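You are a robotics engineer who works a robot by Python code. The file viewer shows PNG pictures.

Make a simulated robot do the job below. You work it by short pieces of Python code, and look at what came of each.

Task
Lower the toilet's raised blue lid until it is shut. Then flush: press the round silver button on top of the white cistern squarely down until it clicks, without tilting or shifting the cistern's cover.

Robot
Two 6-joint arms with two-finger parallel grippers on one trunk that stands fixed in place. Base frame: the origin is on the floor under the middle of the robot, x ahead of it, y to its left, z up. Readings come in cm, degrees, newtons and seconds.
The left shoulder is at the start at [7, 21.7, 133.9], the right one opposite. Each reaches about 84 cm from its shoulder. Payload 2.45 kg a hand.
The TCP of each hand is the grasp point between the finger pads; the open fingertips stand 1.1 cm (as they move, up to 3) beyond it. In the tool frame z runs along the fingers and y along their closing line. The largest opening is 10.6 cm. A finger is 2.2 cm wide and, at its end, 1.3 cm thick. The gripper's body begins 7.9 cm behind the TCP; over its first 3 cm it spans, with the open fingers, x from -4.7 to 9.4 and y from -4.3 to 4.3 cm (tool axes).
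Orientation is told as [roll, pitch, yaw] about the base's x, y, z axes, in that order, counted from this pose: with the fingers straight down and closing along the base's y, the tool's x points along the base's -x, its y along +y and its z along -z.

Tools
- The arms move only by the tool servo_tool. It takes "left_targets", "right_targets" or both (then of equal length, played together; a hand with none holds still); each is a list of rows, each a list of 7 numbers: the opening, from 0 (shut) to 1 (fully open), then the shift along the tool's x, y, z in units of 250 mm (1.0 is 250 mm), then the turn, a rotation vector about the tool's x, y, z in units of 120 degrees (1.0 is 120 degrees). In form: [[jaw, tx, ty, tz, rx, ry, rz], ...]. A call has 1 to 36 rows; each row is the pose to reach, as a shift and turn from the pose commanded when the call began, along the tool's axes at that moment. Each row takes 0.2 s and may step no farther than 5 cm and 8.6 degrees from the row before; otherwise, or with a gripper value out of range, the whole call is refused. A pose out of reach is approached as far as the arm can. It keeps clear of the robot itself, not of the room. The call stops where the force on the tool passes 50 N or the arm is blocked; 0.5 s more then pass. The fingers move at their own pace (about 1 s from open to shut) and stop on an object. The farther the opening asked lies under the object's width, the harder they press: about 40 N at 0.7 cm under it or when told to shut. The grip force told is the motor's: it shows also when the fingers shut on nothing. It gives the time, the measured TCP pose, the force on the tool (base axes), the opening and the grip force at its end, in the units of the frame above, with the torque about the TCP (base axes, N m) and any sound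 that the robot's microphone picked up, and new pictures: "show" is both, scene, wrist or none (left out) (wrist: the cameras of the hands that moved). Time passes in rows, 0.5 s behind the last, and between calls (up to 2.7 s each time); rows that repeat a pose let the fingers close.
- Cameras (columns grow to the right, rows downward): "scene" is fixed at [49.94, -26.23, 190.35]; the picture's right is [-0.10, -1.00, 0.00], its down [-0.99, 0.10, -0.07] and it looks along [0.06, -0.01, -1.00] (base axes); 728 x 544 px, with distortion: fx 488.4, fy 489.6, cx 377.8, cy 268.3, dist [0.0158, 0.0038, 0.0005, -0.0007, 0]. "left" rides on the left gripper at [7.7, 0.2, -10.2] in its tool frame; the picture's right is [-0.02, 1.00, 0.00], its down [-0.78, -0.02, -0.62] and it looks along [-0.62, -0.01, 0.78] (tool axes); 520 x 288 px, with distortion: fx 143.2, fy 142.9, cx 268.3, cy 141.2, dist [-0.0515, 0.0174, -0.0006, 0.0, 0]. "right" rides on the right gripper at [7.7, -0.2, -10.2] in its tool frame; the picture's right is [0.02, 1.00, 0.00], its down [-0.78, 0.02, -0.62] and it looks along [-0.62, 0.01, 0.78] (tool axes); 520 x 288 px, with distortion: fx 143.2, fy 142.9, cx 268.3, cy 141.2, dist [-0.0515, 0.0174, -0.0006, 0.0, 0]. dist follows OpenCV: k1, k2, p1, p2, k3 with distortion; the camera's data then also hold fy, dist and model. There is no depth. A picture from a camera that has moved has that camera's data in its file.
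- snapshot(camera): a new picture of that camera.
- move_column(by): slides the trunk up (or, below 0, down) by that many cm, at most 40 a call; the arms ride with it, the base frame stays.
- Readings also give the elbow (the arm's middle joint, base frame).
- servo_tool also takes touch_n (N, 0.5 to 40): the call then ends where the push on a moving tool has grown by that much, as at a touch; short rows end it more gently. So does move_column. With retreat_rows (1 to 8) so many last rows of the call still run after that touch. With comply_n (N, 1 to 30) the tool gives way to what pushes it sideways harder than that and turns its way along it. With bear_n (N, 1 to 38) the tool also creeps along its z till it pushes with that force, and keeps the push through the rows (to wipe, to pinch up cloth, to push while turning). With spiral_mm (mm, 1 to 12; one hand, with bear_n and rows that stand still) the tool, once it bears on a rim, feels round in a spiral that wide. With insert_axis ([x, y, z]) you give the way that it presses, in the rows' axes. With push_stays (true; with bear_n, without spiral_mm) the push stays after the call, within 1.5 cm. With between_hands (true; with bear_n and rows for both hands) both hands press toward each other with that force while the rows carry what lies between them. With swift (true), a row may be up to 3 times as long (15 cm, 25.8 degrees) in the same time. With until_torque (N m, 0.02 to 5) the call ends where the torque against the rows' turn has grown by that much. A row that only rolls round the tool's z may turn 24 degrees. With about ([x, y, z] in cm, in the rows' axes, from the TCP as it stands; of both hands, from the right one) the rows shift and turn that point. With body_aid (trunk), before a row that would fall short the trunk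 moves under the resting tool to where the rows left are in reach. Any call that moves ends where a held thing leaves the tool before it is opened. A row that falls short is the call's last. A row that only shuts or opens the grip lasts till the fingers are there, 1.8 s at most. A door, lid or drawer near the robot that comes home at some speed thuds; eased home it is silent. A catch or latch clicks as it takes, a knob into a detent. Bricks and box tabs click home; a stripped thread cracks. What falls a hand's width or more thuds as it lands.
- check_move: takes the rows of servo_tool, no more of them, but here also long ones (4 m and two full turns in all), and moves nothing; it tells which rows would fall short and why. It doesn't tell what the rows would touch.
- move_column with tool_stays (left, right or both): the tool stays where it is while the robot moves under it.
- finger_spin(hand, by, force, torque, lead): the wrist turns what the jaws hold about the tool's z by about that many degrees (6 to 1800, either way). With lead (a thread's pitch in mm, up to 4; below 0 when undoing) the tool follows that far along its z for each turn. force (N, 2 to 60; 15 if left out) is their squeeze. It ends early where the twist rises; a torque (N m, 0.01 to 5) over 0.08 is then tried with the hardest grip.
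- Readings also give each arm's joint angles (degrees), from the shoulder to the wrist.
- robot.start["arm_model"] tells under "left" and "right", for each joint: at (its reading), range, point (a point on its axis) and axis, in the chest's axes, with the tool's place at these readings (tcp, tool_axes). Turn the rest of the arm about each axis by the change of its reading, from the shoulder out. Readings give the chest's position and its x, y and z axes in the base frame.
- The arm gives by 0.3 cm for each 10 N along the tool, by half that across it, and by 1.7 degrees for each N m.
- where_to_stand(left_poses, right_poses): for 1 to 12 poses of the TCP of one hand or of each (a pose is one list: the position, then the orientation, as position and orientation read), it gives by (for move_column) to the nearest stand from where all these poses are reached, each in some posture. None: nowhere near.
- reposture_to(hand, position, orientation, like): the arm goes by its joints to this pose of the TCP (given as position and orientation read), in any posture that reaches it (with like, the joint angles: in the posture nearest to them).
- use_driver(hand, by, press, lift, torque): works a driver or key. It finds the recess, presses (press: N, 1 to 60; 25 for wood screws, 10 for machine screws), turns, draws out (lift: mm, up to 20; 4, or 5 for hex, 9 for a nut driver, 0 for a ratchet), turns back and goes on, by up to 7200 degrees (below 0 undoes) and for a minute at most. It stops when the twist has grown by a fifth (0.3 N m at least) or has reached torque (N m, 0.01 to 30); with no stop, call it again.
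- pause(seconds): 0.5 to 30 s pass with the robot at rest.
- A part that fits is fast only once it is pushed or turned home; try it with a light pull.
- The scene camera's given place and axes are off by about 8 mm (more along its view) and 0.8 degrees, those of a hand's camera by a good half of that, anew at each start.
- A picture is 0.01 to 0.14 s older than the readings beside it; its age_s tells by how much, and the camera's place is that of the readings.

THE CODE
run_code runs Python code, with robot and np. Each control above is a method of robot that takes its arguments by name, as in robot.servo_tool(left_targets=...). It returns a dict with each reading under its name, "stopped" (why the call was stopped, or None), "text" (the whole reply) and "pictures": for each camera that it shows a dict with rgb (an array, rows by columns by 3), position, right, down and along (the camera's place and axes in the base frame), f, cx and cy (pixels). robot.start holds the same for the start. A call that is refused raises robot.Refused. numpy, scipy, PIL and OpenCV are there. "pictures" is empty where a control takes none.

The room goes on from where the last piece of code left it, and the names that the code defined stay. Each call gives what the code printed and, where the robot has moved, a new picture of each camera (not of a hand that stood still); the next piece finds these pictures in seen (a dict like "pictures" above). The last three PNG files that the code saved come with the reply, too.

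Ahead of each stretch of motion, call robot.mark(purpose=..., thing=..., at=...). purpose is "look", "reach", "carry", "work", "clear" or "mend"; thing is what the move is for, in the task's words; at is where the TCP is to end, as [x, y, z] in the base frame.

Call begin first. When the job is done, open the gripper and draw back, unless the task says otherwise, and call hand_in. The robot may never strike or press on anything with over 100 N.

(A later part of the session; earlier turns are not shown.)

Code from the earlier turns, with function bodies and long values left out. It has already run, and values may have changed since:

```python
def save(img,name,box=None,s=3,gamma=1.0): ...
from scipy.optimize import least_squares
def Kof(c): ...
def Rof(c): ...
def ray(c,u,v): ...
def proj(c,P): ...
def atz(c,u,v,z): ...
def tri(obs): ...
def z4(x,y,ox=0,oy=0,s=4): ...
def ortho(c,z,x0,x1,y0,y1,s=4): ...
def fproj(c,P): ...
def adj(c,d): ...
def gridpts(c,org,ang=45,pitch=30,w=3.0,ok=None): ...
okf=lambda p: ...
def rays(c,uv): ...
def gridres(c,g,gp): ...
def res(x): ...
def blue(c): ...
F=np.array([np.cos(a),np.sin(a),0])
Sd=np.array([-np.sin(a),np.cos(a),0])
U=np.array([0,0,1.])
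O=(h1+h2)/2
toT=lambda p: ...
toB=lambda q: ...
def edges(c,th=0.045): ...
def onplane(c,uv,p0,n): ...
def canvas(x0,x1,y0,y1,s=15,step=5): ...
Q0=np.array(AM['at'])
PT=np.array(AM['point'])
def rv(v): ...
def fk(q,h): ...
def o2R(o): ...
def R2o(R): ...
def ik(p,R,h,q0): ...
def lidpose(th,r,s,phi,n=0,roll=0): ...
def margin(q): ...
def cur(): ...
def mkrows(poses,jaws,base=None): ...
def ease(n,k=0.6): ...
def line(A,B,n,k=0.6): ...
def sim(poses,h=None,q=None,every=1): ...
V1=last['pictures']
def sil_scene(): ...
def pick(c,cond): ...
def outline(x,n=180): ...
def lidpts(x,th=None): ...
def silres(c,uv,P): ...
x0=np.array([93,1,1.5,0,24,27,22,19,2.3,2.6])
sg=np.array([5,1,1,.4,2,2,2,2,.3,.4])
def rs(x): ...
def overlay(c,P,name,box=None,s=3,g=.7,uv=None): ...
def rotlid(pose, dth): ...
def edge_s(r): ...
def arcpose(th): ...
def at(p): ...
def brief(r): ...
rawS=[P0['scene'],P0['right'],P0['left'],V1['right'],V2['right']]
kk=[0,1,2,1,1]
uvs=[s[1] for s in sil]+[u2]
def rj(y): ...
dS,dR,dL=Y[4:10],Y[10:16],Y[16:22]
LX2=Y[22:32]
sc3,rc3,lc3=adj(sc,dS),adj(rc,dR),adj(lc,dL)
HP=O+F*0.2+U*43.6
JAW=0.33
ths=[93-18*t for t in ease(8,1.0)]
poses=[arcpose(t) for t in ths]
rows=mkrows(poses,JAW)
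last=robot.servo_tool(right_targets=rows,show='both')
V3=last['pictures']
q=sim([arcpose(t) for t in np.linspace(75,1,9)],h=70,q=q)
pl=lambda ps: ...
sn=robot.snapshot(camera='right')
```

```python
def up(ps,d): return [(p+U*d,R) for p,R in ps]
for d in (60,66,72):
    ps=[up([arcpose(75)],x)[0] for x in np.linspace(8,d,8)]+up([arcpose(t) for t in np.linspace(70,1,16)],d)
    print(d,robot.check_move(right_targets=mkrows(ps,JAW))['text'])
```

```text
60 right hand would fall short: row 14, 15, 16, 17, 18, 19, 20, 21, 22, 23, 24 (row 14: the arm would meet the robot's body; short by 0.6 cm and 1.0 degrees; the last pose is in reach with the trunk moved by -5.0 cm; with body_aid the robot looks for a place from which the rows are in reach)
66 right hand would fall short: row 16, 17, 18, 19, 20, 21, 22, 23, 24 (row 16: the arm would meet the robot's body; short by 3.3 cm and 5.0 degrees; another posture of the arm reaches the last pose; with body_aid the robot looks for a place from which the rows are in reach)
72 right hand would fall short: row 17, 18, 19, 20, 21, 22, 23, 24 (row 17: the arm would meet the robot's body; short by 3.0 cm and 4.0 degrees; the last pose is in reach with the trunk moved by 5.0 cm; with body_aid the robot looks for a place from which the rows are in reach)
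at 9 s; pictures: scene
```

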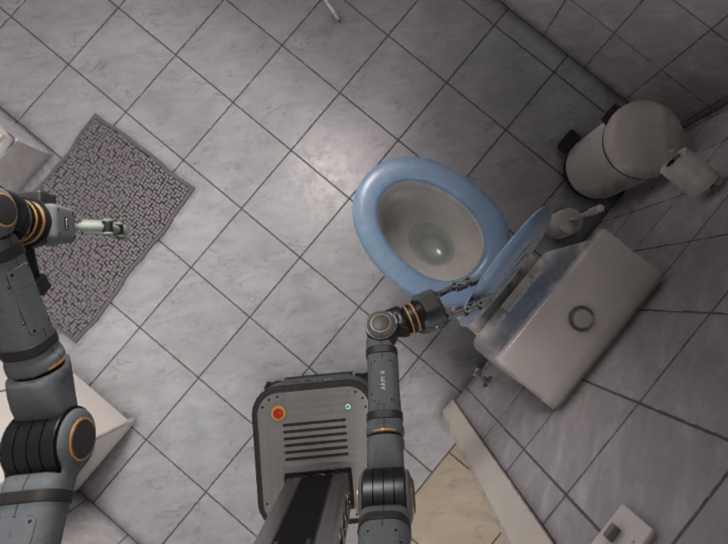

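```python
def edge2(r): return LX2[3]+LX2[7]*(1-((r-LX2[4])/LX2[5])**LX2[8])**(1/LX2[8])
r75=np.interp(75,[5,93],[40,41.7]);ph75=np.interp(75,[5,93],[3,20]);in75=edge2(r75)-(edge_s(r75)-1)
def arc2(th,rE,phE,roE,thE=35,ins=None):
    w=np.interp(th,[thE,75],[1,0]); r=r75+(rE-r75)*w
    return rotlid(lidpose(93,r,edge2(r)-(in75+(1.0-in75)*w if ins is None else ins),ph75+(phE-ph75)*w,1.1,25+(roE-25)*w),93-th)
for par in ((33,0,25),(33,0,10),(30,0,20),(30,10,10),(28,0,20),(36,0,10)):
  for d in (56,64):
    a_=[arc2(t,*par) for t in np.linspace(70,1,16)]
    q=np.array([55,11,0,113,-62,-98,-7.]);qs=[]
    for p,R in a_: q,e=ik(p,R,133.9-d,q);qs.append(q)
    qs=np.array(qs)
    ps=[up([arcpose(75)],x)[0] for x in np.linspace(8,d,8)]+up(a_,d)+up([(a_[-1][0]+Sd*k,a_[-1][1]) for k in (3,6)],d)
    print(par,d,qs[qs[:,1].argmin()].round(),qs[-1].round(),robot.check_move(right_targets=mkrows(ps,JAW))['text'][:190])
```

```text
(33, 0, 25) 56 [  14.  -16.    0.  100. -112.  -58.   26.] [  20.  -10.    0.   47. -140.  -70.   40.] right hand would fall short: row 12, 13, 14, 15, 16, 17, 18, 19, 20, 21, 22, 23, 24, 25, 26 (row 12: the arm would meet the robot's body; short by 1.3 cm and 2.0 degrees; the last pose is in
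(33, 0, 25) 64 [  17.  -19.    0.  104. -111.  -52.   16.] [  13.  -12.    0.   71. -137.  -57.   27.] right hand would fall short: row 13, 14, 15, 16, 17, 18, 19, 20, 21, 22, 23, 24, 25, 26 (row 13: the arm would meet the robot's body; short by 2.1 cm and 4.0 degrees; the last pose is in rea
(33, 0, 10) 56 [  8. -18.   0. 109. -96. -47.  10.] [  12.  -13.    0.   68. -123.  -54.   21.] right hand would fall short: row 12, 13, 14, 15, 16, 17, 18, 19, 20, 21, 22, 23, 24, 25, 26 (row 12: the arm would meet the robot's body; short by 1.3 cm and 2.0 degrees; the last pose is in
(33, 0, 10) 64 [ 12. -22.   0. 109. -95. -44.  -5.] [   9.  -16.    0.   85. -116.  -47.    5.] right hand would fall short: row 13, 14, 15, 16, 17, 18, 19, 20, 21, 22, 23, 24, 25, 26 (row 13: the arm would meet the robot's body; short by 2.0 cm and 3.0 degrees; the last pose is in rea
(30, 0, 20) 56 [  12.  -16.    0.  109. -101.  -57.   19.] [  10.  -10.    0.   64. -135.  -60.   34.] right hand would fall short: row 12, 13, 14, 15, 16, 17, 18, 19, 20, 21, 22, 23, 24, 25, 26 (row 12: the arm would meet the robot's body; short by 2.0 cm and 3.0 degrees; the last pose is in
(30, 0, 20) 64 [  16.  -19.    0.  113. -100.  -52.    7.] [   6.  -12.    0.   83. -129.  -50.   20.] right hand would fall short: row 13, 14, 15, 16, 17, 18, 19, 20, 21, 22, 23, 24, 25, 26 (row 13: the arm would meet the robot's body; short by 2.9 cm and 5.0 degrees; the last pose is in rea
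(30, 10, 10) 56 [  9. -19.   0. 109. -96. -56.   7.] [  13.  -14.    0.   66. -120.  -64.   18.] right hand would fall short: row 12, 13, 14, 15, 16, 17, 18, 19, 20, 21, 22, 23, 24, 25, 26 (row 12: the arm would meet the robot's body; short by 1.6 cm and 2.0 degrees; the last pose is in
(30, 10, 10) 64 [ 13. -23.   0. 112. -93. -54.  -8.] [  10.  -17.    0.   83. -116.  -57.    3.] right hand would fall short: row 13, 14, 15, 16, 17, 18, 19, 20, 21, 22, 23, 24, 25, 26 (row 13: the arm would meet the robot's body; short by 2.4 cm and 4.0 degrees; the last pose is in rea
(28, 0, 20) 56 [  10.  -15.    0.  110. -101.  -57.   20.] [   6.   -9.    0.   69. -134.  -59.   33.] right hand would fall short: row 12, 13, 14, 15, 16, 17, 18, 19, 20, 21, 22, 23, 24, 25, 26 (row 12: the arm would meet the robot's body; short by 2.4 cm and 4.0 degrees; the last pose is in
(28, 0, 20) 64 [  13.  -18.    0.  115. -100.  -52.    8.] [   3.  -11.    0.   87. -128.  -49.   20.] right hand would fall short: row 13, 14, 15, 16, 17, 18, 19, 20, 21, 22, 23, 24, 25, 26 (row 13: the arm would meet the robot's body; short by 3.3 cm and 5.0 degrees; the last pose is in rea
(36, 0, 10) 56 [  12.  -19.    0.  102. -100.  -47.   10.] [  19.  -14.    0.   58. -124.  -57.   23.] right hand would fall short: row 12, 13, 14, 15, 16, 17, 18, 19, 20, 21, 22, 23, 24, 25, 26 (row 12: the arm would meet the robot's body; short by 0.4 cm and 1.0 degrees; the last pose is in
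(36, 0, 10) 64 [ 18. -22.   0. 104. -96. -46.  -5.] [  15.  -17.    0.   76. -117.  -49.    7.] right hand would fall short: row 13, 14, 15, 16, 17, 18, 19, 20, 21, 22, 23, 24, 25, 26 (row 13: the arm would meet the robot's body; short by 1.0 cm and 2.0 degrees; the last pose is in rea
at 9 s; pictures: scene
```

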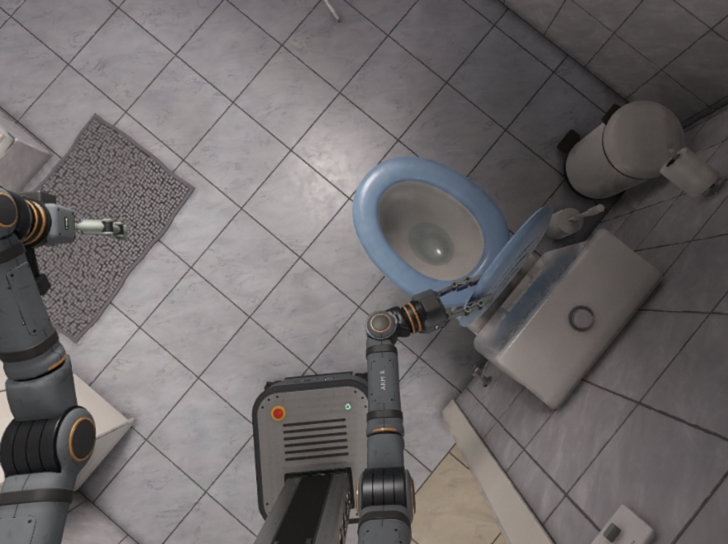

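```python
def arc3(th,phs,ros,rs_=None,ins=None):
    k=[5,20,40,60,75]
    r=np.interp(th,k,[*(rs_ or [r75]*4),r75])
    return rotlid(lidpose(93,r,edge2(r)-(in75 if ins is None else ins),np.interp(th,k,[*phs,ph75]),1.1,np.interp(th,k,[*ros,25])),93-th)
print(r75,ph75,in75,edge2(r75))
for par in (([8,12,20,20],[25]*4),([8,14,22,22],[10,15,25,25]),([12,16,22,20],[15,20,25,25]),([16,16,16,16],[25]*4)):
  for d in (64,70,76):
    a_=[arc3(t,*par) for t in np.linspace(70,1,16)]
    a_+=[(a_[-1][0]+(Sd*.95+F*.3)*k,a_[-1][1]) for k in (3,6)]
    q=np.array([55,11,0,113,-62,-98,-7.]);qs=[]
    for p,R in a_: q,e=ik(p,R,133.9-d,q);qs.append(q)
    qs=np.array(qs)
    ps=[up([arcpose(75)],x)[0] for x in np.linspace(8,d,8)]+up(a_,d)
    print(par,d,qs[qs[:,1].argmin()].round(),qs[-3].round(),qs[-1].round(),robot.check_move(right_targets=mkrows(ps,JAW))['text'][:190])
```

```text
41.35227272727273 16.522727272727273 1.8633294992121971 13.339238456377208
([8, 12, 20, 20], [25, 25, 25, 25]) 64 [  50.  -18.    0.   11. -132.  -87.   33.] [  52.  -13.    0.   11. -131.  -81.   35.] [  50.  -18.    0.   11. -132.  -87.   33.] right hand would fall short: row 18, 19, 20, 21, 22, 23, 24, 25, 26 (row 18: the arm would meet the robot's body; short by 2.4 cm and 4.0 degrees; the last pose is in reach with the trunk mo
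([8, 12, 20, 20], [25, 25, 25, 25]) 70 [  36.  -20.    0.   45. -135.  -73.   17.] [  42.  -14.    0.   39. -131.  -71.   21.] [  36.  -20.    0.   45. -135.  -73.   17.] right hand would fall short: row 19, 20, 21, 22, 23, 24, 25, 26 (row 19: the arm would meet the robot's body; short by 3.0 cm and 4.0 degrees; the last pose is in reach with the trunk moved 
([8, 12, 20, 20], [25, 25, 25, 25]) 76 [  34.  -23.    0.   58. -134.  -66.    8.] [  39.  -16.    0.   54. -128.  -64.   10.] [  34.  -23.    0.   58. -134.  -66.    8.] right hand would fall short: row 20, 21, 22, 23, 24, 25, 26 (row 20: the arm would meet the robot's body; short by 2.1 cm and 3.0 degrees; the last pose is in reach with the trunk moved by -
([8, 14, 22, 22], [10, 15, 25, 25]) 64 [  34.  -22.    0.   46. -122.  -70.   13.] [  39.  -16.    0.   41. -117.  -67.   15.] [  34.  -22.    0.   46. -122.  -70.   13.] right hand would fall short: row 17, 18, 19, 20, 21, 22, 23, 24, 25, 26 (row 17: the arm would meet the robot's body; short by 0.4 cm and 1.0 degrees; the last pose is in reach with the trun
([8, 14, 22, 22], [10, 15, 25, 25]) 70 [  34.  -23.    0.   56. -121.  -66.    4.] [  36.  -17.    0.   56. -113.  -62.    2.] [  34.  -23.    0.   56. -121.  -66.    4.] right hand would fall short: row 18, 19, 20, 21, 22, 23, 24, 25, 26 (row 18: the arm would meet the robot's body; short by 1.4 cm and 2.0 degrees; the last pose is in reach with the trunk mo
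([8, 14, 22, 22], [10, 15, 25, 25]) 76 [  35.  -23.    0.   67. -113.  -61.   -9.] [  37.  -19.    0.   65. -109.  -60.   -9.] [  37.  -23.    0.   61. -119.  -64.   -3.] right hand would fall short: row 19, 20, 21, 22, 23, 24, 25, 26 (row 19: the arm would meet the robot's body; short by 1.6 cm and 2.0 degrees; the last pose is in reach with the trunk moved 
([12, 16, 22, 20], [15, 20, 25, 25]) 64 [  58.  -20.    0.    2. -120.  -89.   31.] [  54.  -15.    0.   11. -120.  -81.   28.] [  58.  -20.    0.    2. -120.  -89.   31.] right hand would fall short: row 18, 19, 20, 21, 22, 23, 24, 25, 26 (row 18: the arm would meet the robot's body; short by 1.6 cm and 2.0 degrees; the last pose is in reach with the trunk mo
([12, 16, 22, 20], [15, 20, 25, 25]) 70 [  37.  -23.    0.   48. -124.  -73.    8.] [  42.  -16.    0.   44. -119.  -70.   10.] [  37.  -23.    0.   48. -124.  -73.    8.] right hand would fall short: row 19, 20, 21, 22, 23, 24, 25, 26 (row 19: the arm would meet the robot's body; short by 2.6 cm and 3.0 degrees; the last pose is in reach with the trunk moved 
([12, 16, 22, 20], [15, 20, 25, 25]) 76 [  40.  -23.    0.   54. -124.  -71.    1.] [  41.  -18.    0.   56. -116.  -66.   -1.] [  40.  -23.    0.   54. -124.  -71.    1.] right hand would fall short: row 20, 21, 22, 23, 24, 25, 26 (row 20: the arm would meet the robot's body; short by 2.2 cm and 3.0 degrees; the last pose is in reach with the trunk moved by -
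([16, 16, 16, 16], [25, 25, 25, 25]) 64 [  51.  -19.    0.   11. -128.  -90.   28.] [  53.  -13.    0.   11. -127.  -84.   30.] [  51.  -19.    0.   11. -128.  -90.   28.] right hand would fall short: row 17, 18, 19, 20, 21, 22, 23, 24, 25, 26 (row 17: the arm would meet the robot's body; short by 2.7 cm and 4.0 degrees; the last pose is in reach with the trun
([16, 16, 16, 16], [25, 25, 25, 25]) 70 [  61.  -19.    0.    2. -126.  -95.   27.] [  57.  -14.    0.   11. -126.  -86.   26.] [  61.  -19.    0.    2. -126.  -95.   27.] right hand would fall short: row 24 (row 24: the arm is stretched; short by 1.2 cm and 1.0 degrees; the last pose is in reach with the trunk moved by -45.0 cm; with body_aid the robot looks 
([16, 16, 16, 16], [25, 25, 25, 25]) 76 [  42.  -22.    0.   45. -132.  -78.    7.] [  47.  -16.    0.   39. -127.  -76.   10.] [  42.  -22.    0.   45. -132.  -78.    7.] right hand would fall short: row 25, 26 (row 25: the arm would meet the robot's body; short by 1.2 cm and 0.0 degrees; the last pose is in reach with the trunk moved by -40.0 cm; with body_a
at 9 s; pictures: scene
```

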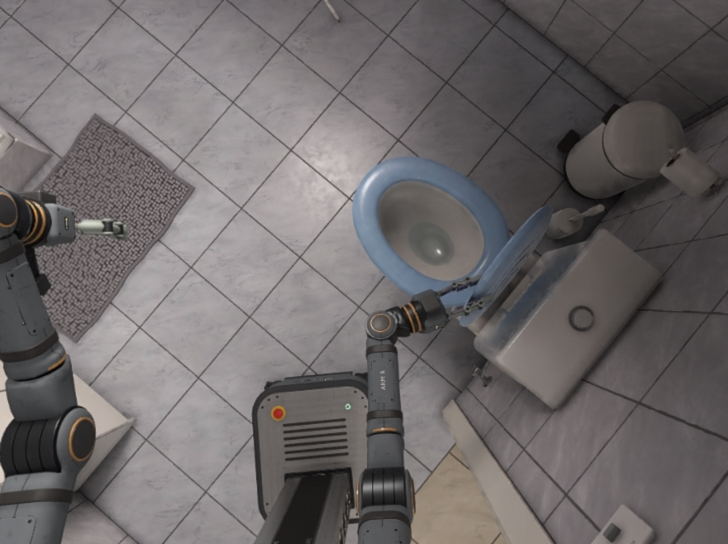

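```python
import re,time
hh=last['chest position'][2];qn=np.array(last['right_joint angles'])
BND={}
for q1 in (0,10,20,30,40,50):
  for q4 in (55,100):
    qa=np.array([q1,0,0,q4,-100,-60,30.])
    qs=[qn+(qa-qn)*t for t in np.linspace(.15,1,7)]+[qa-np.array([0,k,0,0,0,0,0]) for k in range(1,23)]
    t=robot.check_move(right_targets=mkrows([fk(q,hh)[:2] for q in qs],JAW))['text']
    m=re.search(r'\(row (\d+): ([^;]*); short by ([\d.]+)',t)
    print(q1,q4,(7-int(m[1]),m[2],m[3]) if m else t)
```

```text
0 55 (-11, "the arm would meet the robot's body", '1.1')
0 100 (-11, "the arm would meet the robot's body", '0.6')
10 55 (-10, "the arm would meet the robot's body", '0.4')
10 100 (-11, "the arm would meet the robot's body", '0.7')
20 55 (-11, "the arm would meet the robot's body", '1.0')
20 100 (-11, "the arm would meet the robot's body", '0.6')
30 55 (-14, "the arm would meet the robot's body", '0.7')
30 100 (-14, "the arm would meet the robot's body", '0.6')
40 55 (-17, "the arm would meet the robot's body", '0.9')
40 100 (-17, "the arm would meet the robot's body", '0.6')
50 55 (-19, "the arm would meet the robot's body", '0.5')
50 100 (-19, "the arm would meet the robot's body", '0.3')
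at 9 s; pictures: scene
```

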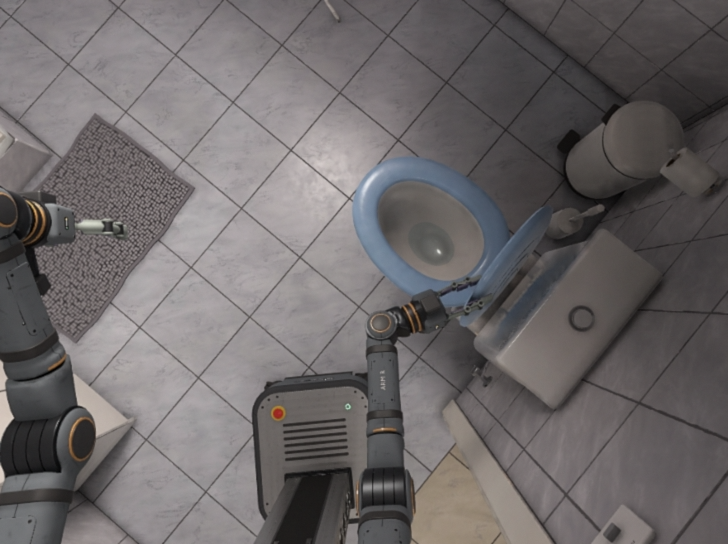

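```python
SH=np.array([6.9,-21.75,0]);ua=PT[3]-PT[1];fa=PT[5]-PT[3]
La=np.hypot(ua[0],ua[2]);Lb=np.hypot(fa[0],fa[2]);oa=np.degrees(np.arctan2(ua[0],-ua[2]))-Q0[0];ob=np.degrees(np.arctan2(fa[0],-fa[2]))-Q0[0]-Q0[3]
def wik(p,R,h):
    w=p-R[:,2]*21.7-SH-U*h; D=np.linalg.norm(w)
    b=np.degrees(np.arccos(np.clip((D*D-La*La-Lb*Lb)/(2*La*Lb),-1,1)));q4=b+oa-ob
    fx=La*np.sin(np.radians(oa))+Lb*np.sin(np.radians(q4+ob));dn=La*np.cos(np.radians(oa))+Lb*np.cos(np.radians(q4+ob))
    q2=np.arcsin(np.clip(-w[1]/dn,-1,1));q1=np.degrees(np.arctan2(w[0],-w[2])-np.arctan2(fx,dn*np.cos(q2)));q2=np.degrees(q2)
    return q1,q2,q4,D,q2-np.interp(q1,[20,30,40,50,60],[-9.5,-12.5,-15.5,-18,-20])
print(np.array(wik(*cur(),hh)))
def P_(th,r,ph,ro,ins=1.5): return rotlid(lidpose(93,r,edge2(r)-ins,ph,1.1,ro),93-th)
for ro in (25,0,-20,-35):
  for r,ph in ((41,16),(41,0),(41,-12),(35,0),(35,-12),(30,0),(30,-10),(26,0)):
    best=[]
    for h in range(54,100,2):
        v=np.array([wik(*P_(t,r,ph,ro),h) for t in (40,30,20,10,1)]+[wik(*P_(1,r,ph,ro,-3.5),h)])
        best.append((min(v[3:,4].min(),(61.3-v[:,3].max())*2),h,v[:,4].round(1),v[:,3].max().round(1)))
    b=max(best,key=lambda x:x[0]);print(ro,r,ph,round(b[0],1),*b[1:])
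```

```text
[12.79  4.04 45.94 59.4  13.54]
25 41 16 -4.1 66 [-0.1 -1.5 -1.   1.4  4.6 -2.6] 63.4
25 41 0 -3.7 72 [-3.2 -3.7 -2.5  0.2  5.4 -3.7] 62.2
25 41 -12 -1.8 76 [-1.6 -2.  -0.7  2.   6.9 -1.8] 62.1
25 35 0 -3.3 80 [-4.9 -4.7 -3.4 -0.5  6.1 -3.3] 62.4
25 35 -12 -1.0 82 [ 0.1 -0.3  0.4  1.7  5.5 -1. ] 61.7
25 30 0 -1.7 84 [-1.  -1.  -0.1  1.3  5.7 -1.2] 62.1
25 30 -10 0.9 84 [2.9 2.4 2.8 3.8 5.1 0.9] 60.6
25 26 0 0.6 84 [2.4 2.  2.5 3.6 4.9 0.6] 60.0
0 41 16 -4.6 76 [-3.9 -5.9 -5.1 -2.   2.7 -4.6] 63.3
0 41 0 -4.1 84 [-4.7 -6.5 -5.4 -2.   4.2 -4.1] 62.9
0 41 -12 -3.0 88 [ 2.  -0.9 -1.5  0.2  6.4 -2.3] 62.8
0 35 0 -4.6 92 [-1.  -2.9 -2.8 -1.7  4.  -2. ] 63.6
0 35 -12 -2.2 92 [ 5.1  2.1  1.2  1.3  3.1 -2.2] 61.3
0 30 0 -2.6 94 [ 3.4  0.9  0.3  0.7  3.4 -2.6] 62.0
0 30 -10 -0.3 94 [ 8.3  5.2  3.8  3.6  3.9 -0.3] 60.3
0 26 0 -0.5 96 [ 7.6  4.8  3.6  3.4  3.9 -0.1] 61.5
-20 41 16 -4.4 82 [ 2.2 -2.8 -3.5 -1.3  4.2 -4.4] 62.7
-20 41 0 -3.7 90 [ 4.5 -1.4 -3.3 -1.1  5.6 -3.7] 62.5
-20 41 -12 -2.3 94 [11.3  4.4  1.4  1.3  7.6 -1.8] 62.4
-20 35 0 -3.3 98 [ 8.4  2.5  0.1 -0.3  5.4 -2.7] 62.9
-20 35 -12 -1.6 98 [14.8  7.9  4.4  2.9  3.4 -1.6] 60.8
-20 30 0 -2.7 98 [13.2  6.5  3.2  1.9  1.8 -2.7] 59.7
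-20 30 -10 -0.3 98 [18.4 11.2  7.1  5.1  4.3 -0.3] 58.1
-20 26 0 -0.8 98 [17.9 10.8  6.7  4.7  4.  -0.8] 57.6
-35 41 16 -2.9 86 [12.4  3.9  1.   1.9  6.7 -1.8] 62.8
-35 41 0 -2.2 92 [15.8  5.4  1.3  1.8  6.2 -2.2] 61.9
-35 41 -12 -1.3 96 [21.6 10.5  5.1  3.9  8.1 -0.3] 61.9
-35 35 0 -3.4 98 [20.1  9.2  3.8  1.6  3.5 -3.4] 60.5
-35 35 -12 -1.1 98 [26.5 14.7  8.2  4.9  3.7 -1.1] 58.5
-35 30 0 -1.9 98 [26.4 14.4  7.7  4.4  3.2 -1.9] 57.1
-35 30 -10 0.5 98 [31.5 19.3 11.8  7.6  5.7  0.5] 55.6
-35 26 0 0.4 98 [31.9 19.7 12.1  7.8  5.8  0.4] 54.8
at 9 s; pictures: none, as the robot has not moved
```

```python
def arc4(th,ins=None,ro=25,r=None):
    w=np.interp(th,[30,75],[1,0]); w=1-(1-w)**1.5
    return P_(th,r75+(28-r75)*w if r is None else r,ph75+(-5-ph75)*w,ro,in75+(1.6-in75)*w if ins is None else ins)
for t in np.linspace(75,25,11): print(t,np.array(wik(*arc4(t),93.9)),toT(arc4(t)[0]))
for t in np.linspace(30,1,7): print(t,np.array(wik(*arc4(t),83.9)))
ps=[up([arcpose(75)],x)[0] for x in np.linspace(8,40,5)]+up([arc4(t) for t in np.linspace(70,30,9)],40)+up([arc4(t) for t in np.linspace(30,1,7)],50)+up([arc4(1,ins=-1,r=26),arc4(1,ins=-4,r=24)],50)
print(robot.check_move(right_targets=mkrows(ps,JAW))['text'])
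```

```text
75.0 [ 14.63  13.13 119.03  36.62  22.63] [ 9.53 11.48 83.51]
70.0 [ 10.43   2.74 114.84  38.43  12.24] [12.23 12.69 80.51]
65.0 [  7.16  -3.31 109.26  40.76   6.19] [14.54 13.61 77.48]
60.0 [  5.02  -6.34 102.8   43.35   3.16] [16.5  14.32 74.47]
55.0 [ 3.93 -7.5  95.78 46.    2.  ] [18.13 14.86 71.5 ]
50.0 [ 3.74 -7.59 88.41 48.6   1.91] [19.48 15.26 68.63]
45.0 [ 4.3  -7.14 80.78 51.08  2.36] [20.61 15.55 65.87]
40.0 [ 5.53 -6.46 72.91 53.4   3.04] [21.57 15.76 63.26]
35.0 [ 7.47 -5.79 64.67 55.57  3.71] [22.47 15.9  60.8 ]
30.0 [10.41 -5.35 55.65 57.6   4.15] [23.45 15.96 58.55]
25.0 [15.01 -5.24 44.58 59.62  4.26] [24.67 15.96 56.47]
30.0 [ 3.16 -7.39 83.1  50.35  2.11]
25.166666666666668 [ 4.65 -7.24 77.3  52.14  2.26]
20.333333333333336 [ 6.29 -6.91 71.19 53.88  2.59]
15.5 [ 8.13 -6.46 64.69 55.56  3.04]
10.666666666666668 [10.23 -5.9  57.66 57.18  3.6 ]
5.833333333333336 [12.75 -5.26 49.82 58.73  4.24]
1.0 [16.   -4.56 40.57 60.21  4.94]
every row is in reach
at 9 s; pictures: scene
```

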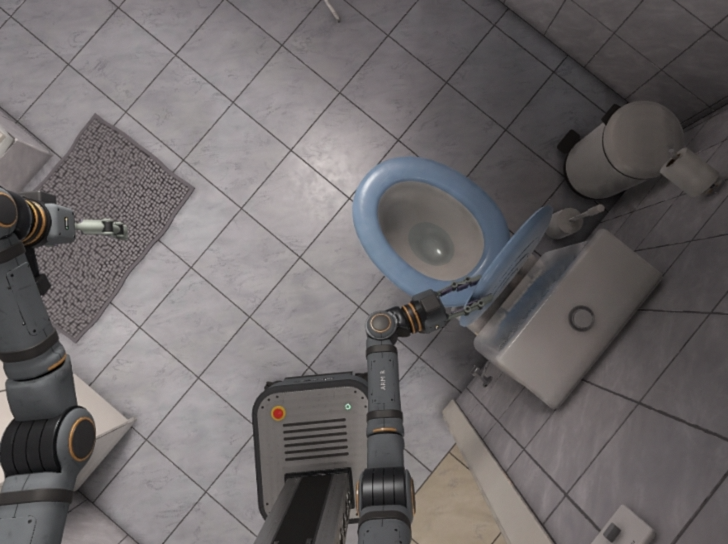

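```python
robot.mark(purpose='work',thing="toilet's blue lid",at=at(cur()[0]))
last=robot.move_column(by=-40,tool_stays='right')
brief(last); print(last['left_position'],last['left_force'])
```

```text
t 15.3 stopped None tcpT [ 9.41 11.36 83.56] ori [-68.1, -67.2, -4.1] F(T) [0.5  0.92 0.  ] tq [0.05, -0.02, -0.01] w 3.52 0.8 q [14.4, 13.6, 0.0, 119.9, -61.0, -90.5, 25.3] h 94.04 elbT [-0.09 46.51 66.63]
[]
[64.11, 21.59, 69.03] [-0.7, 0.5, -0.1]
at 15 s; pictures: scene, left
```

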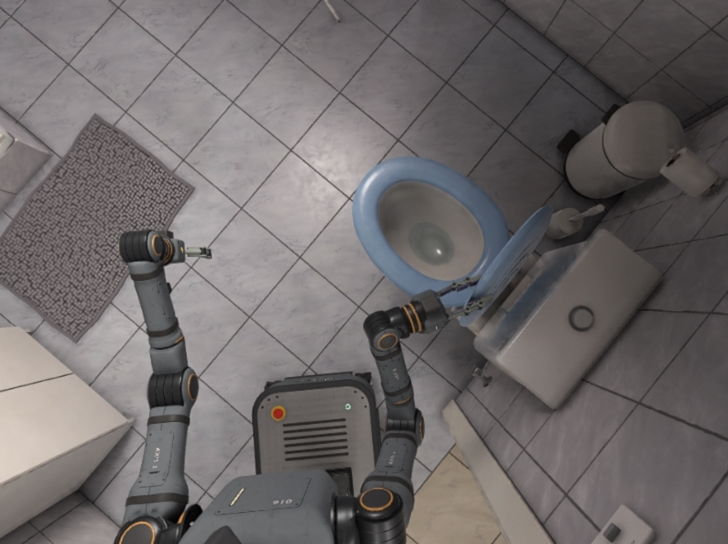

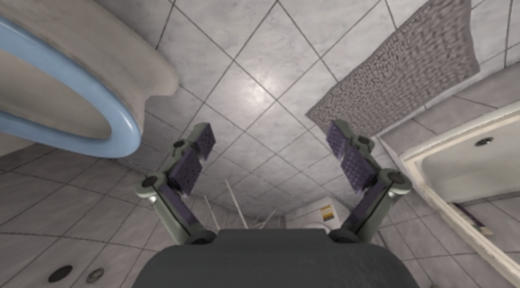

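```python
VL=seen['left']
poses=[arc4(75-47*t) for t in ease(20,0.8)]
rows=mkrows(poses,JAW)
t=robot.check_move(right_targets=rows)['text'];print(t)
if t.startswith('every'):
    robot.mark(purpose='work',thing="toilet's blue lid",at=at(poses[-1][0]))
    last=robot.servo_tool(right_targets=rows,show='both')
    brief(last); V4=last['pictures']; L4=last; print(toT(poses[-1][0]))
    overlay(adj(V4['right'],dR),[],'a.png',None,3);overlay(adj(V4['scene'],dS),[],'b.png',(330,130,610,410),4)
```

```text
every row is in reach
t 19.7 stopped None tcpT [24.36 16.15 57.44] ori [-117.5, -27.9, 51.5] F(T) [ 4.24 -0.01 -2.6 ] tq [0.02, 0.07, 0.13] w 3.57 2.8 q [11.8, -5.5, 0.0, 51.6, -134.1, -74.2, 70.5] h 94.04 elbT [ 5.89 54.11 65.82]
[]
[23.96 15.96 57.73]
at 20 s; pictures: scene, right, a.png, b.png
```

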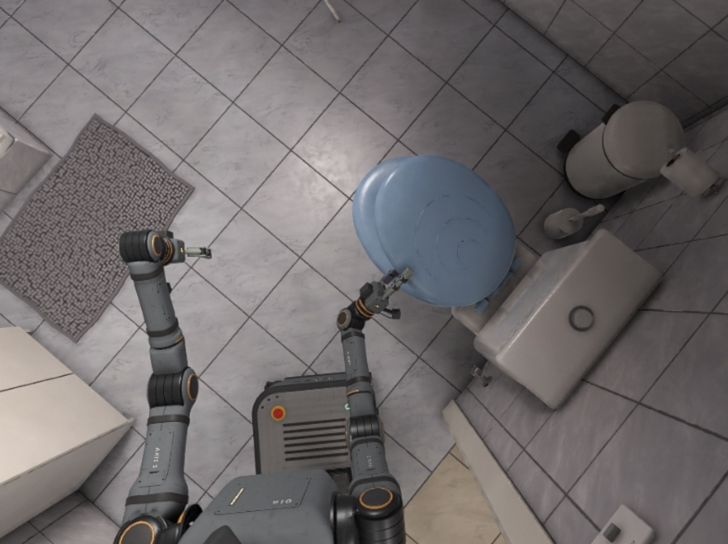

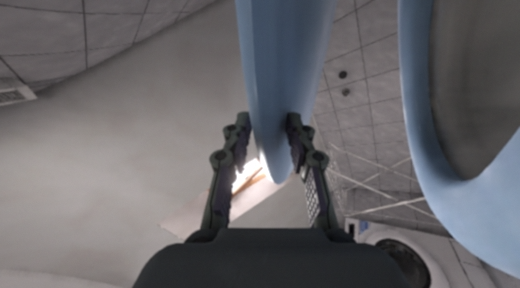

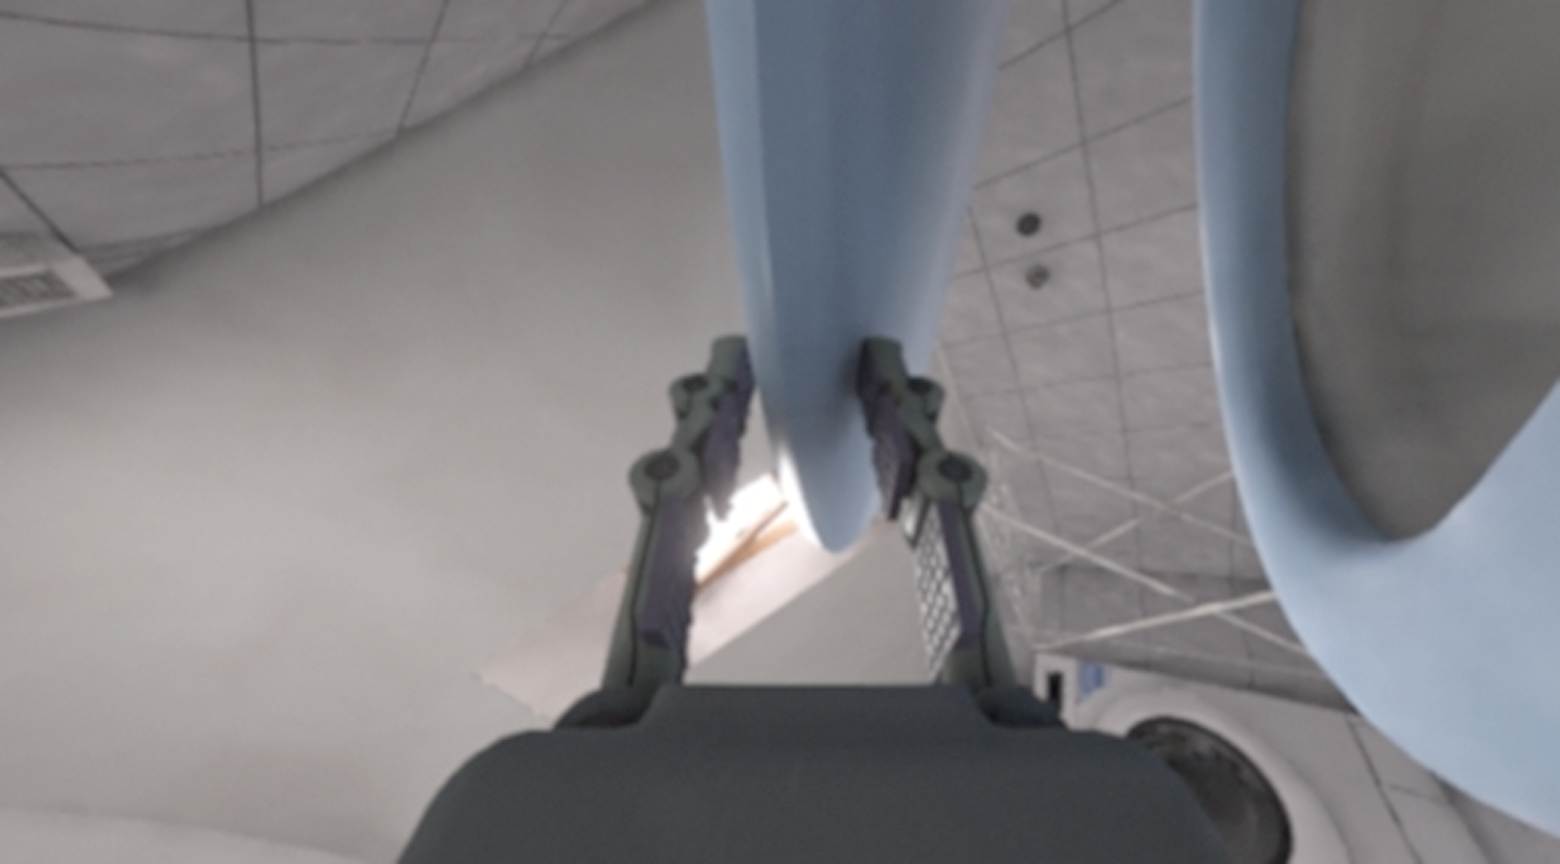

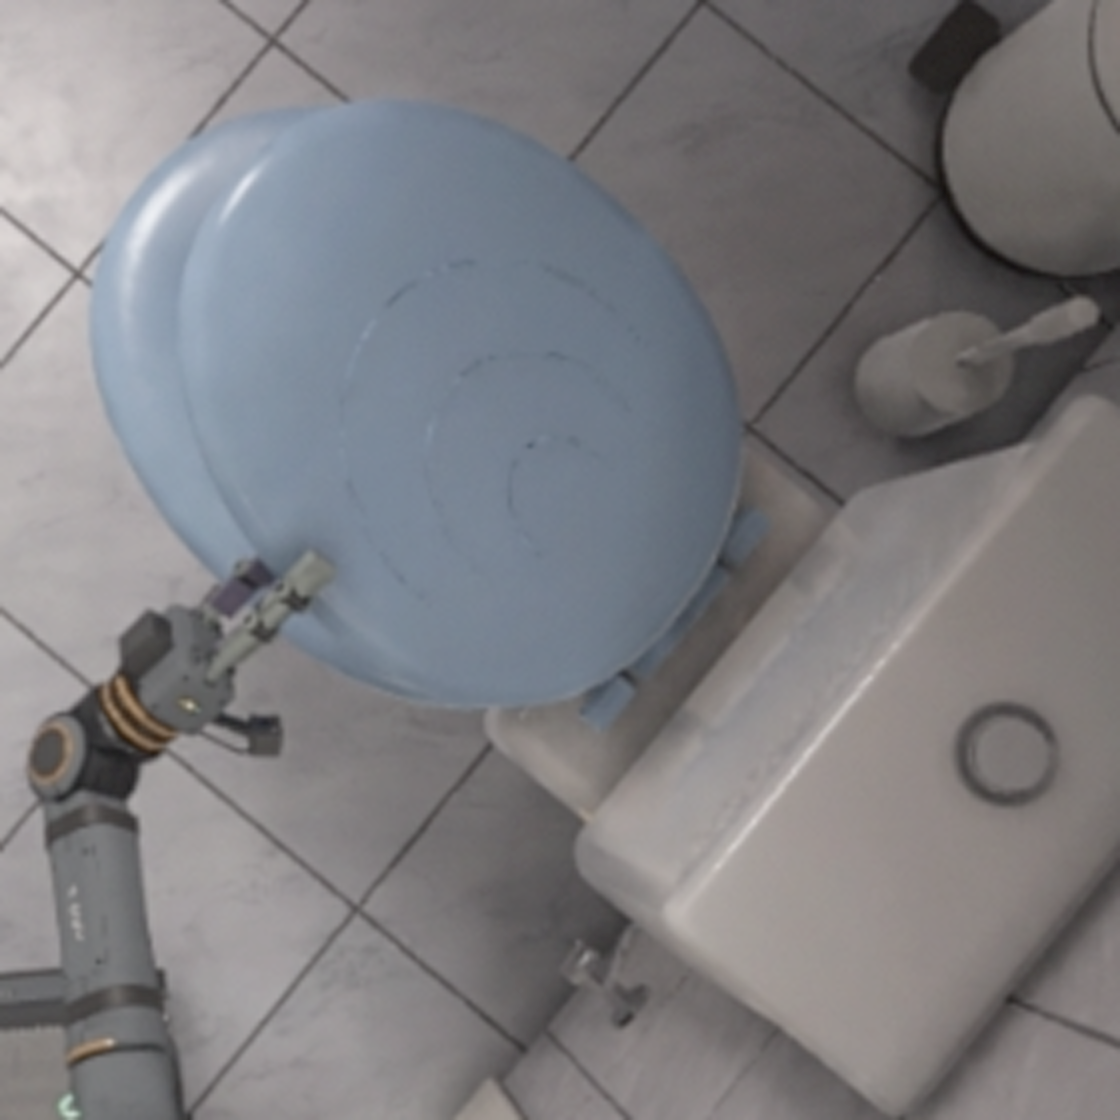

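```python
r4=adj(V4['right'],dR);s4=adj(V4['scene'],dS);l4=adj(VL,dL)
u4s=np.array([z4(x,y,330,130,4) for x,y in [(400,100),(470,112),(560,157),(640,226),(700,305),(735,380),(743,450),(735,515),(690,605),(630,665),(560,698),(490,707),(230,510),(195,420),(178,320),(195,235),(250,155),(330,108)]])
u4r=np.array([z4(x,y,0,0,3) for x,y in [(706,10),(716,120),(731,240),(745,325),(765,420),(785,490),(810,535),(835,551),(862,538),(937,330),(962,220),(988,100),(1006,10)]])
p,R=cur()
def rl(y):
    l=y[:10];PP=lidpts(l)
    Q=(PP-HP-F*y[11]-U*y[12])@rv(Sd*np.radians(y[10])).T+HP+F*y[11]+U*y[12]
    d=[dS,dR,dL]
    r=[silres(adj(c,d[k]),uv,PP)/(.6*np.sqrt(len(uv)/20)) for c,k,uv in zip(rawS,kk,uvs)]+[(l-x0)/sg,silres(s4,u4s,Q)/.4,silres(r4,u4r,Q)/.8,y[11:13]/.4]
    rl.Q=Q;return np.concatenate(r)
s_=least_squares(rl,np.r_[LX2,65.5,0,0],loss='soft_l1',bounds=(np.r_[x0-3*sg,50,-2,-2],np.r_[x0+3*sg,80,2,2]));print(s_.x);rl(s_.x);Q4=rl.Q
T=(Q4-p)@R;print('rim in tool',T[(abs(T[:,0])<1.3)&(T[:,2]<6)])
# seat: swept super-ellipse section
def seatpts(y,n=240,m=40):
    r,s=outline(y[:6],n);C=np.c_[r,s+y[6]];t=np.roll(C,-1,0)-np.roll(C,1,0);t/=np.linalg.norm(t,axis=1)[:,None];N=np.c_[t[:,1],-t[:,0]]
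    a=np.linspace(0,2*np.pi,m,endpoint=False);e=2/y[9]
    u=3.5*(np.sign(np.cos(a))*abs(np.cos(a))**e-1);v=y[7]+y[8]*np.sign(np.sin(a))*abs(np.sin(a))**e
    return np.vstack([toB(np.c_[C+N*ui,np.full(n,vi)]) for ui,vi in zip(u,v)])
def outer(c,cond,step=25):
    e=max(edges(c,0.05),key=len); e=e[cond(e)];return e[::step]
s1=adj(V1['scene'],dS)
ss=[(s1,outer(s1,lambda e:(e[:,0]+e[:,1]<740))),(rc3,outer(rc3,lambda e:(e[:,0]>165)&(e[:,1]>4))),(lc3,outer(lc3,lambda e:(e[:,0]>100)&(e[:,1]>4))),(l4,outer(l4,lambda e:(e[:,0]>4)&((e[:,0]>115)|(e[:,1]<30+.55*e[:,0])|(e[:,1]>128+.2*e[:,0])))),
    (r4,np.array([z4(x,y,0,0,3) for x,y in [(1195,20),(1196,150),(1207,300),(1228,450),(1260,560),(1310,650),(1400,740),(1520,815)]]))]
y0=np.array([23,28,22,19.5,2.3,2.6,.4,42.3,1.2,2.3]);sy=np.array([2,2,2,1,.3,.4,.5,1,.35,.3])
def rseat(y):
    PP=seatpts(y,120,20);return np.concatenate([silres(c,uv,PP)/.5 for c,uv in ss[:4]]+[seat4(y)/.7,(y-y0)/sy])
def seat4(y):
    PP=seatpts(y,240,40);PP=PP[toT(PP)[:,0]>14];return silres(r4,ss[4][1],PP)
se=least_squares(rseat,y0,loss='cauchy',bounds=(y0-3*sy,y0+3*sy),x_scale=sy,max_nfev=40);SY=se.x;print(SY,np.median(abs(se.fun)),seat4(SY))
SP=seatpts(SY,120,8)
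overlay(r4,[Q4[:180],Q4[180:],SP],'a.png',None,3);overlay(s4,[Q4[:180],Q4[180:]],'b.png',(330,130,610,410),4);overlay(l4,[SP],'c.png',(0,0,200,180),5,uv=ss[3][1])
```

```text
[93.2   0.49  1.05  0.31 22.75 26.74 21.36 17.44  2.11  2.19 65.53 -0.18  0.03]
rim in tool [[-0.51 -0.14 -1.25]
 [ 0.42 -0.23 -1.43]
 [-0.52 -1.09 -0.81]
 [ 0.41 -1.18 -0.99]]
[23.28 28.45 21.88 19.52  2.15  2.21  0.27 42.53  1.05  2.46] 0.3086561340458379 [-0.29 -0.18 -0.24  0.1   0.19 -0.48 -0.97 -0.09]
at 20 s; pictures: a.png, b.png, c.png
```

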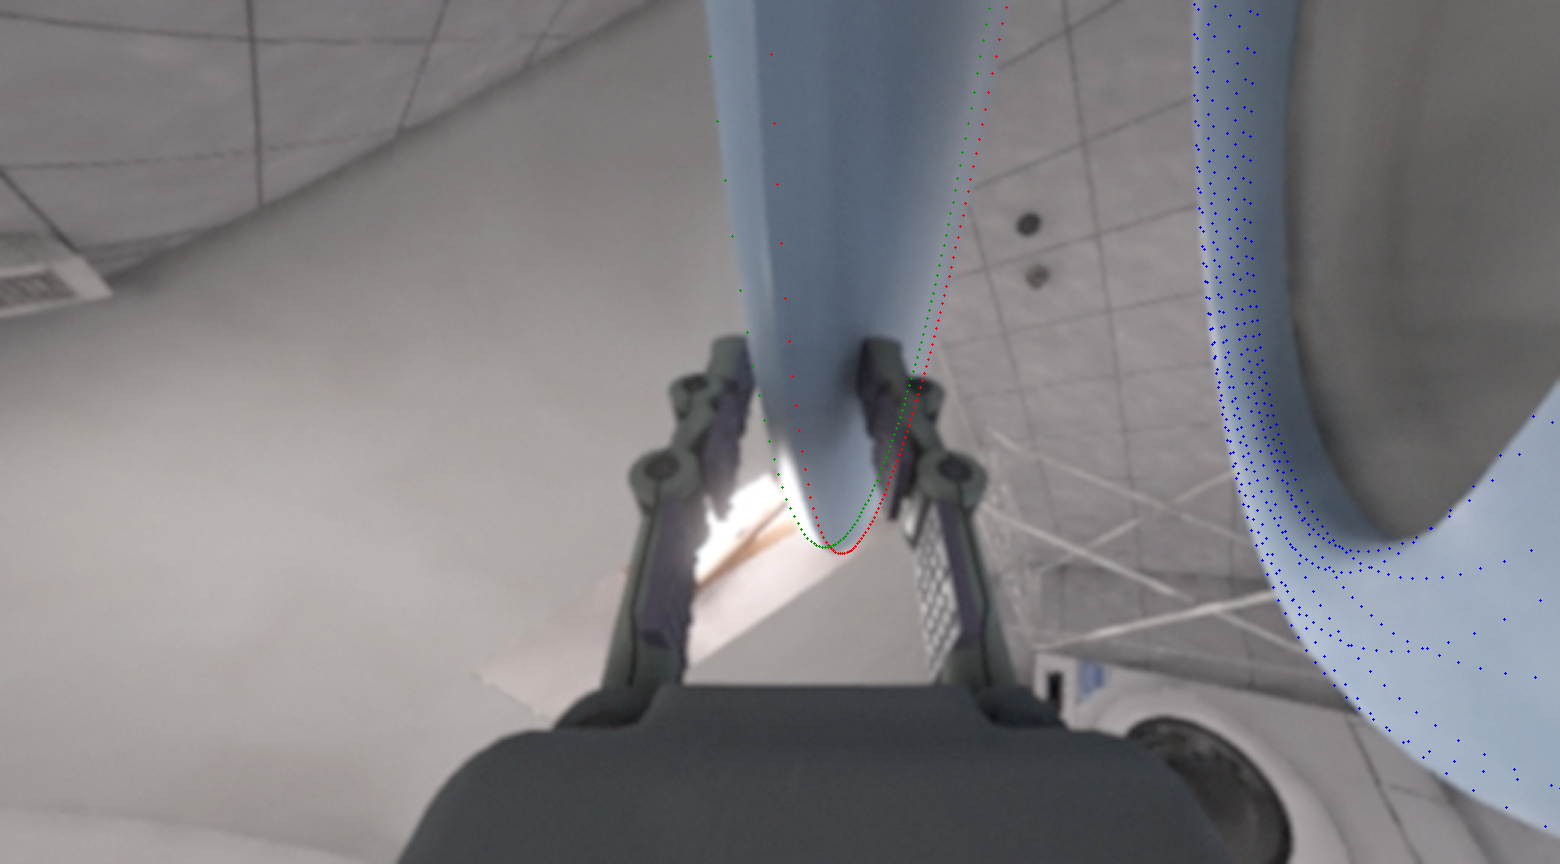

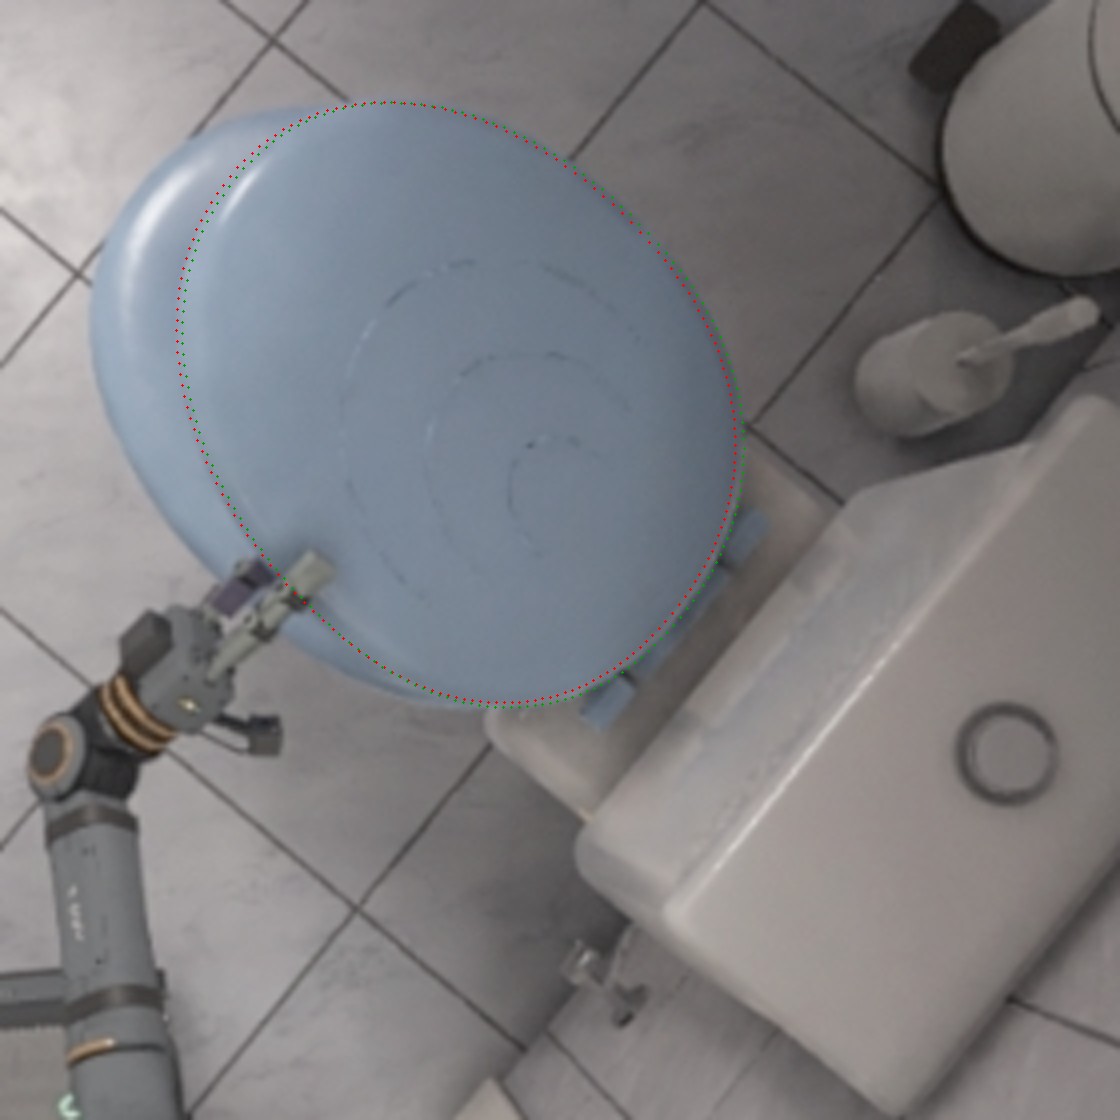

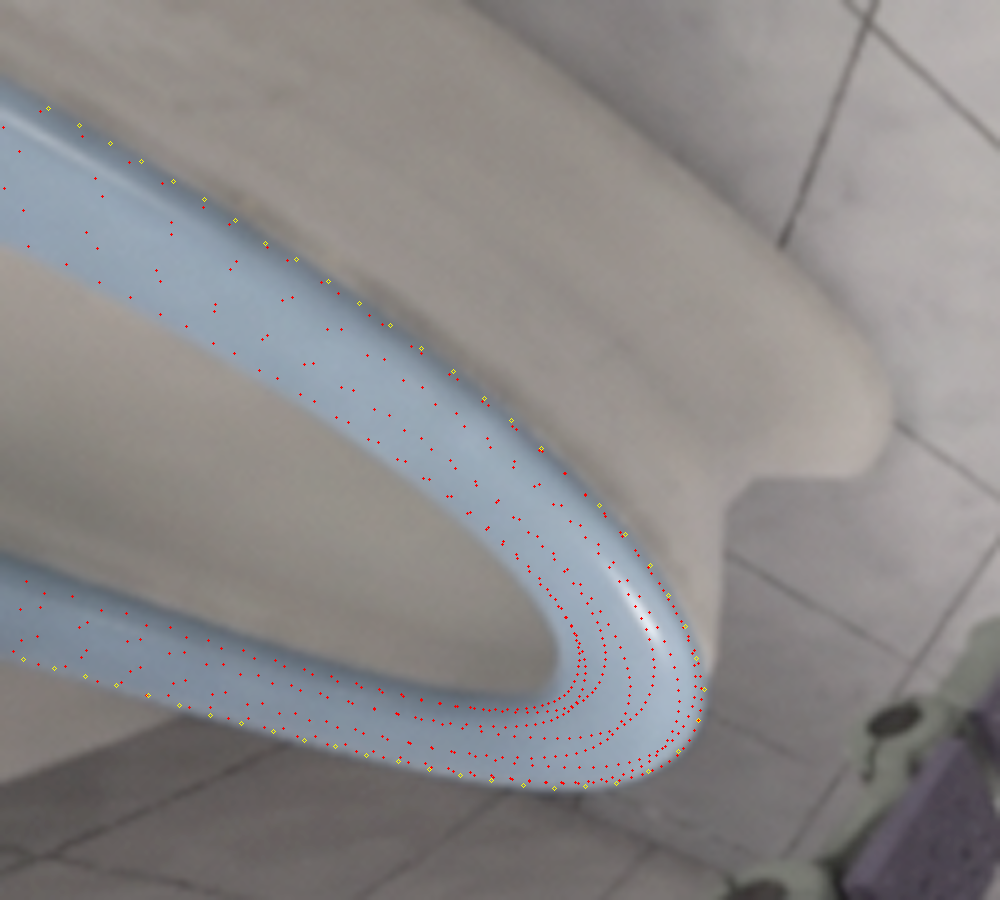

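```python
p,R=cur()
fp=np.array([z4(x,y,0,0,3) for x,y in [(864,339),(897,341),(921,384),(943,392),(953,468),(985,476)]])
print((onplane(r4,fp,p+R[:,0]*1.1,R[:,0])-p)@R)
Rend=P_(0,28,-5,22)[1]
def E_(f,s,z): return toB([f,s,z]),Rend
SPd=seatpts(SY,720,120);SPd=SPd[np.linalg.norm(toT(SPd)-[27,18,43],axis=1)<9]
def fingerpts(w=1.78):
    a=np.linspace(0,2*np.pi,24);yz=[[w,2.3],[w+1.3,2.3],[w+1.35,1.2]]+[[w+1.3+.7*np.cos(t),0.1+.7*np.sin(t)] for t in a]+[[w+1.8+.85*np.cos(t),-2.5+.85*np.sin(t)] for t in a]
    return np.array([[x,*k] for x in(-1.1,0,1.1) for k in yz])
from scipy.spatial import cKDTree
KD=cKDTree(SPd)
def clr(pose):
    Fp=pose[0]+fingerpts()@pose[1].T;return round(KD.query(Fp)[0].min(),2),toT(Fp[0]),toT(Fp[1])
for k in [(27.8,16.5,49.6),(27.3,18,48.3),(27,19,47.5),(26.7,20,47.1),(26.5,20.5,46.9),(26.3,21,46.6),(26,21.6,46.3),(25,23.5,46.3)]:
    print(k,*clr(E_(*k)),np.array(wik(*E_(*k),85)))
```

```text
[[ 1.1   1.93  2.5 ]
 [ 1.1   3.01  2.38]
 [ 1.1   3.24 -0.18]
 [ 1.1   3.77 -0.58]
 [ 1.1   3.22 -3.56]
 [ 1.1   3.86 -3.81]]
(27.8, 16.5, 49.6) 0.95 [29.14 13.81 48.81] [29.18 13.32 47.61] [ 7.26 -6.01 60.79 56.48  3.49]
(27.3, 18, 48.3) 0.05 [28.64 15.31 47.51] [28.68 14.82 46.31] [ 5.75 -6.8  59.88 56.69  2.7 ]
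(27, 19, 47.5) 0.04 [28.34 16.31 46.71] [28.38 15.82 45.51] [ 4.82 -7.34 59.24 56.83  2.16]
(26.7, 20, 47.1) 0.22 [28.04 17.31 46.31] [28.08 16.82 45.11] [ 3.42 -7.98 59.93 56.68  1.52]
(26.5, 20.5, 46.9) 0.15 [27.84 17.81 46.11] [27.88 17.32 44.91] [ 2.65 -8.26 60.34 56.59  1.24]
(26.3, 21, 46.6) 0.04 [27.64 18.31 45.81] [27.68 17.82 44.61] [ 2.03 -8.52 60.37 56.58  0.98]
(26, 21.6, 46.3) 0.16 [27.34 18.91 45.51] [27.38 18.42 44.31] [ 1.13 -8.8  60.7  56.51  0.7 ]
(25, 23.5, 46.3) 1.39 [26.34 20.81 45.51] [26.38 20.32 44.31] [-2.98 -9.99 64.93 55.5  -0.49]
at 20 s; pictures: none, as the robot has not moved
```

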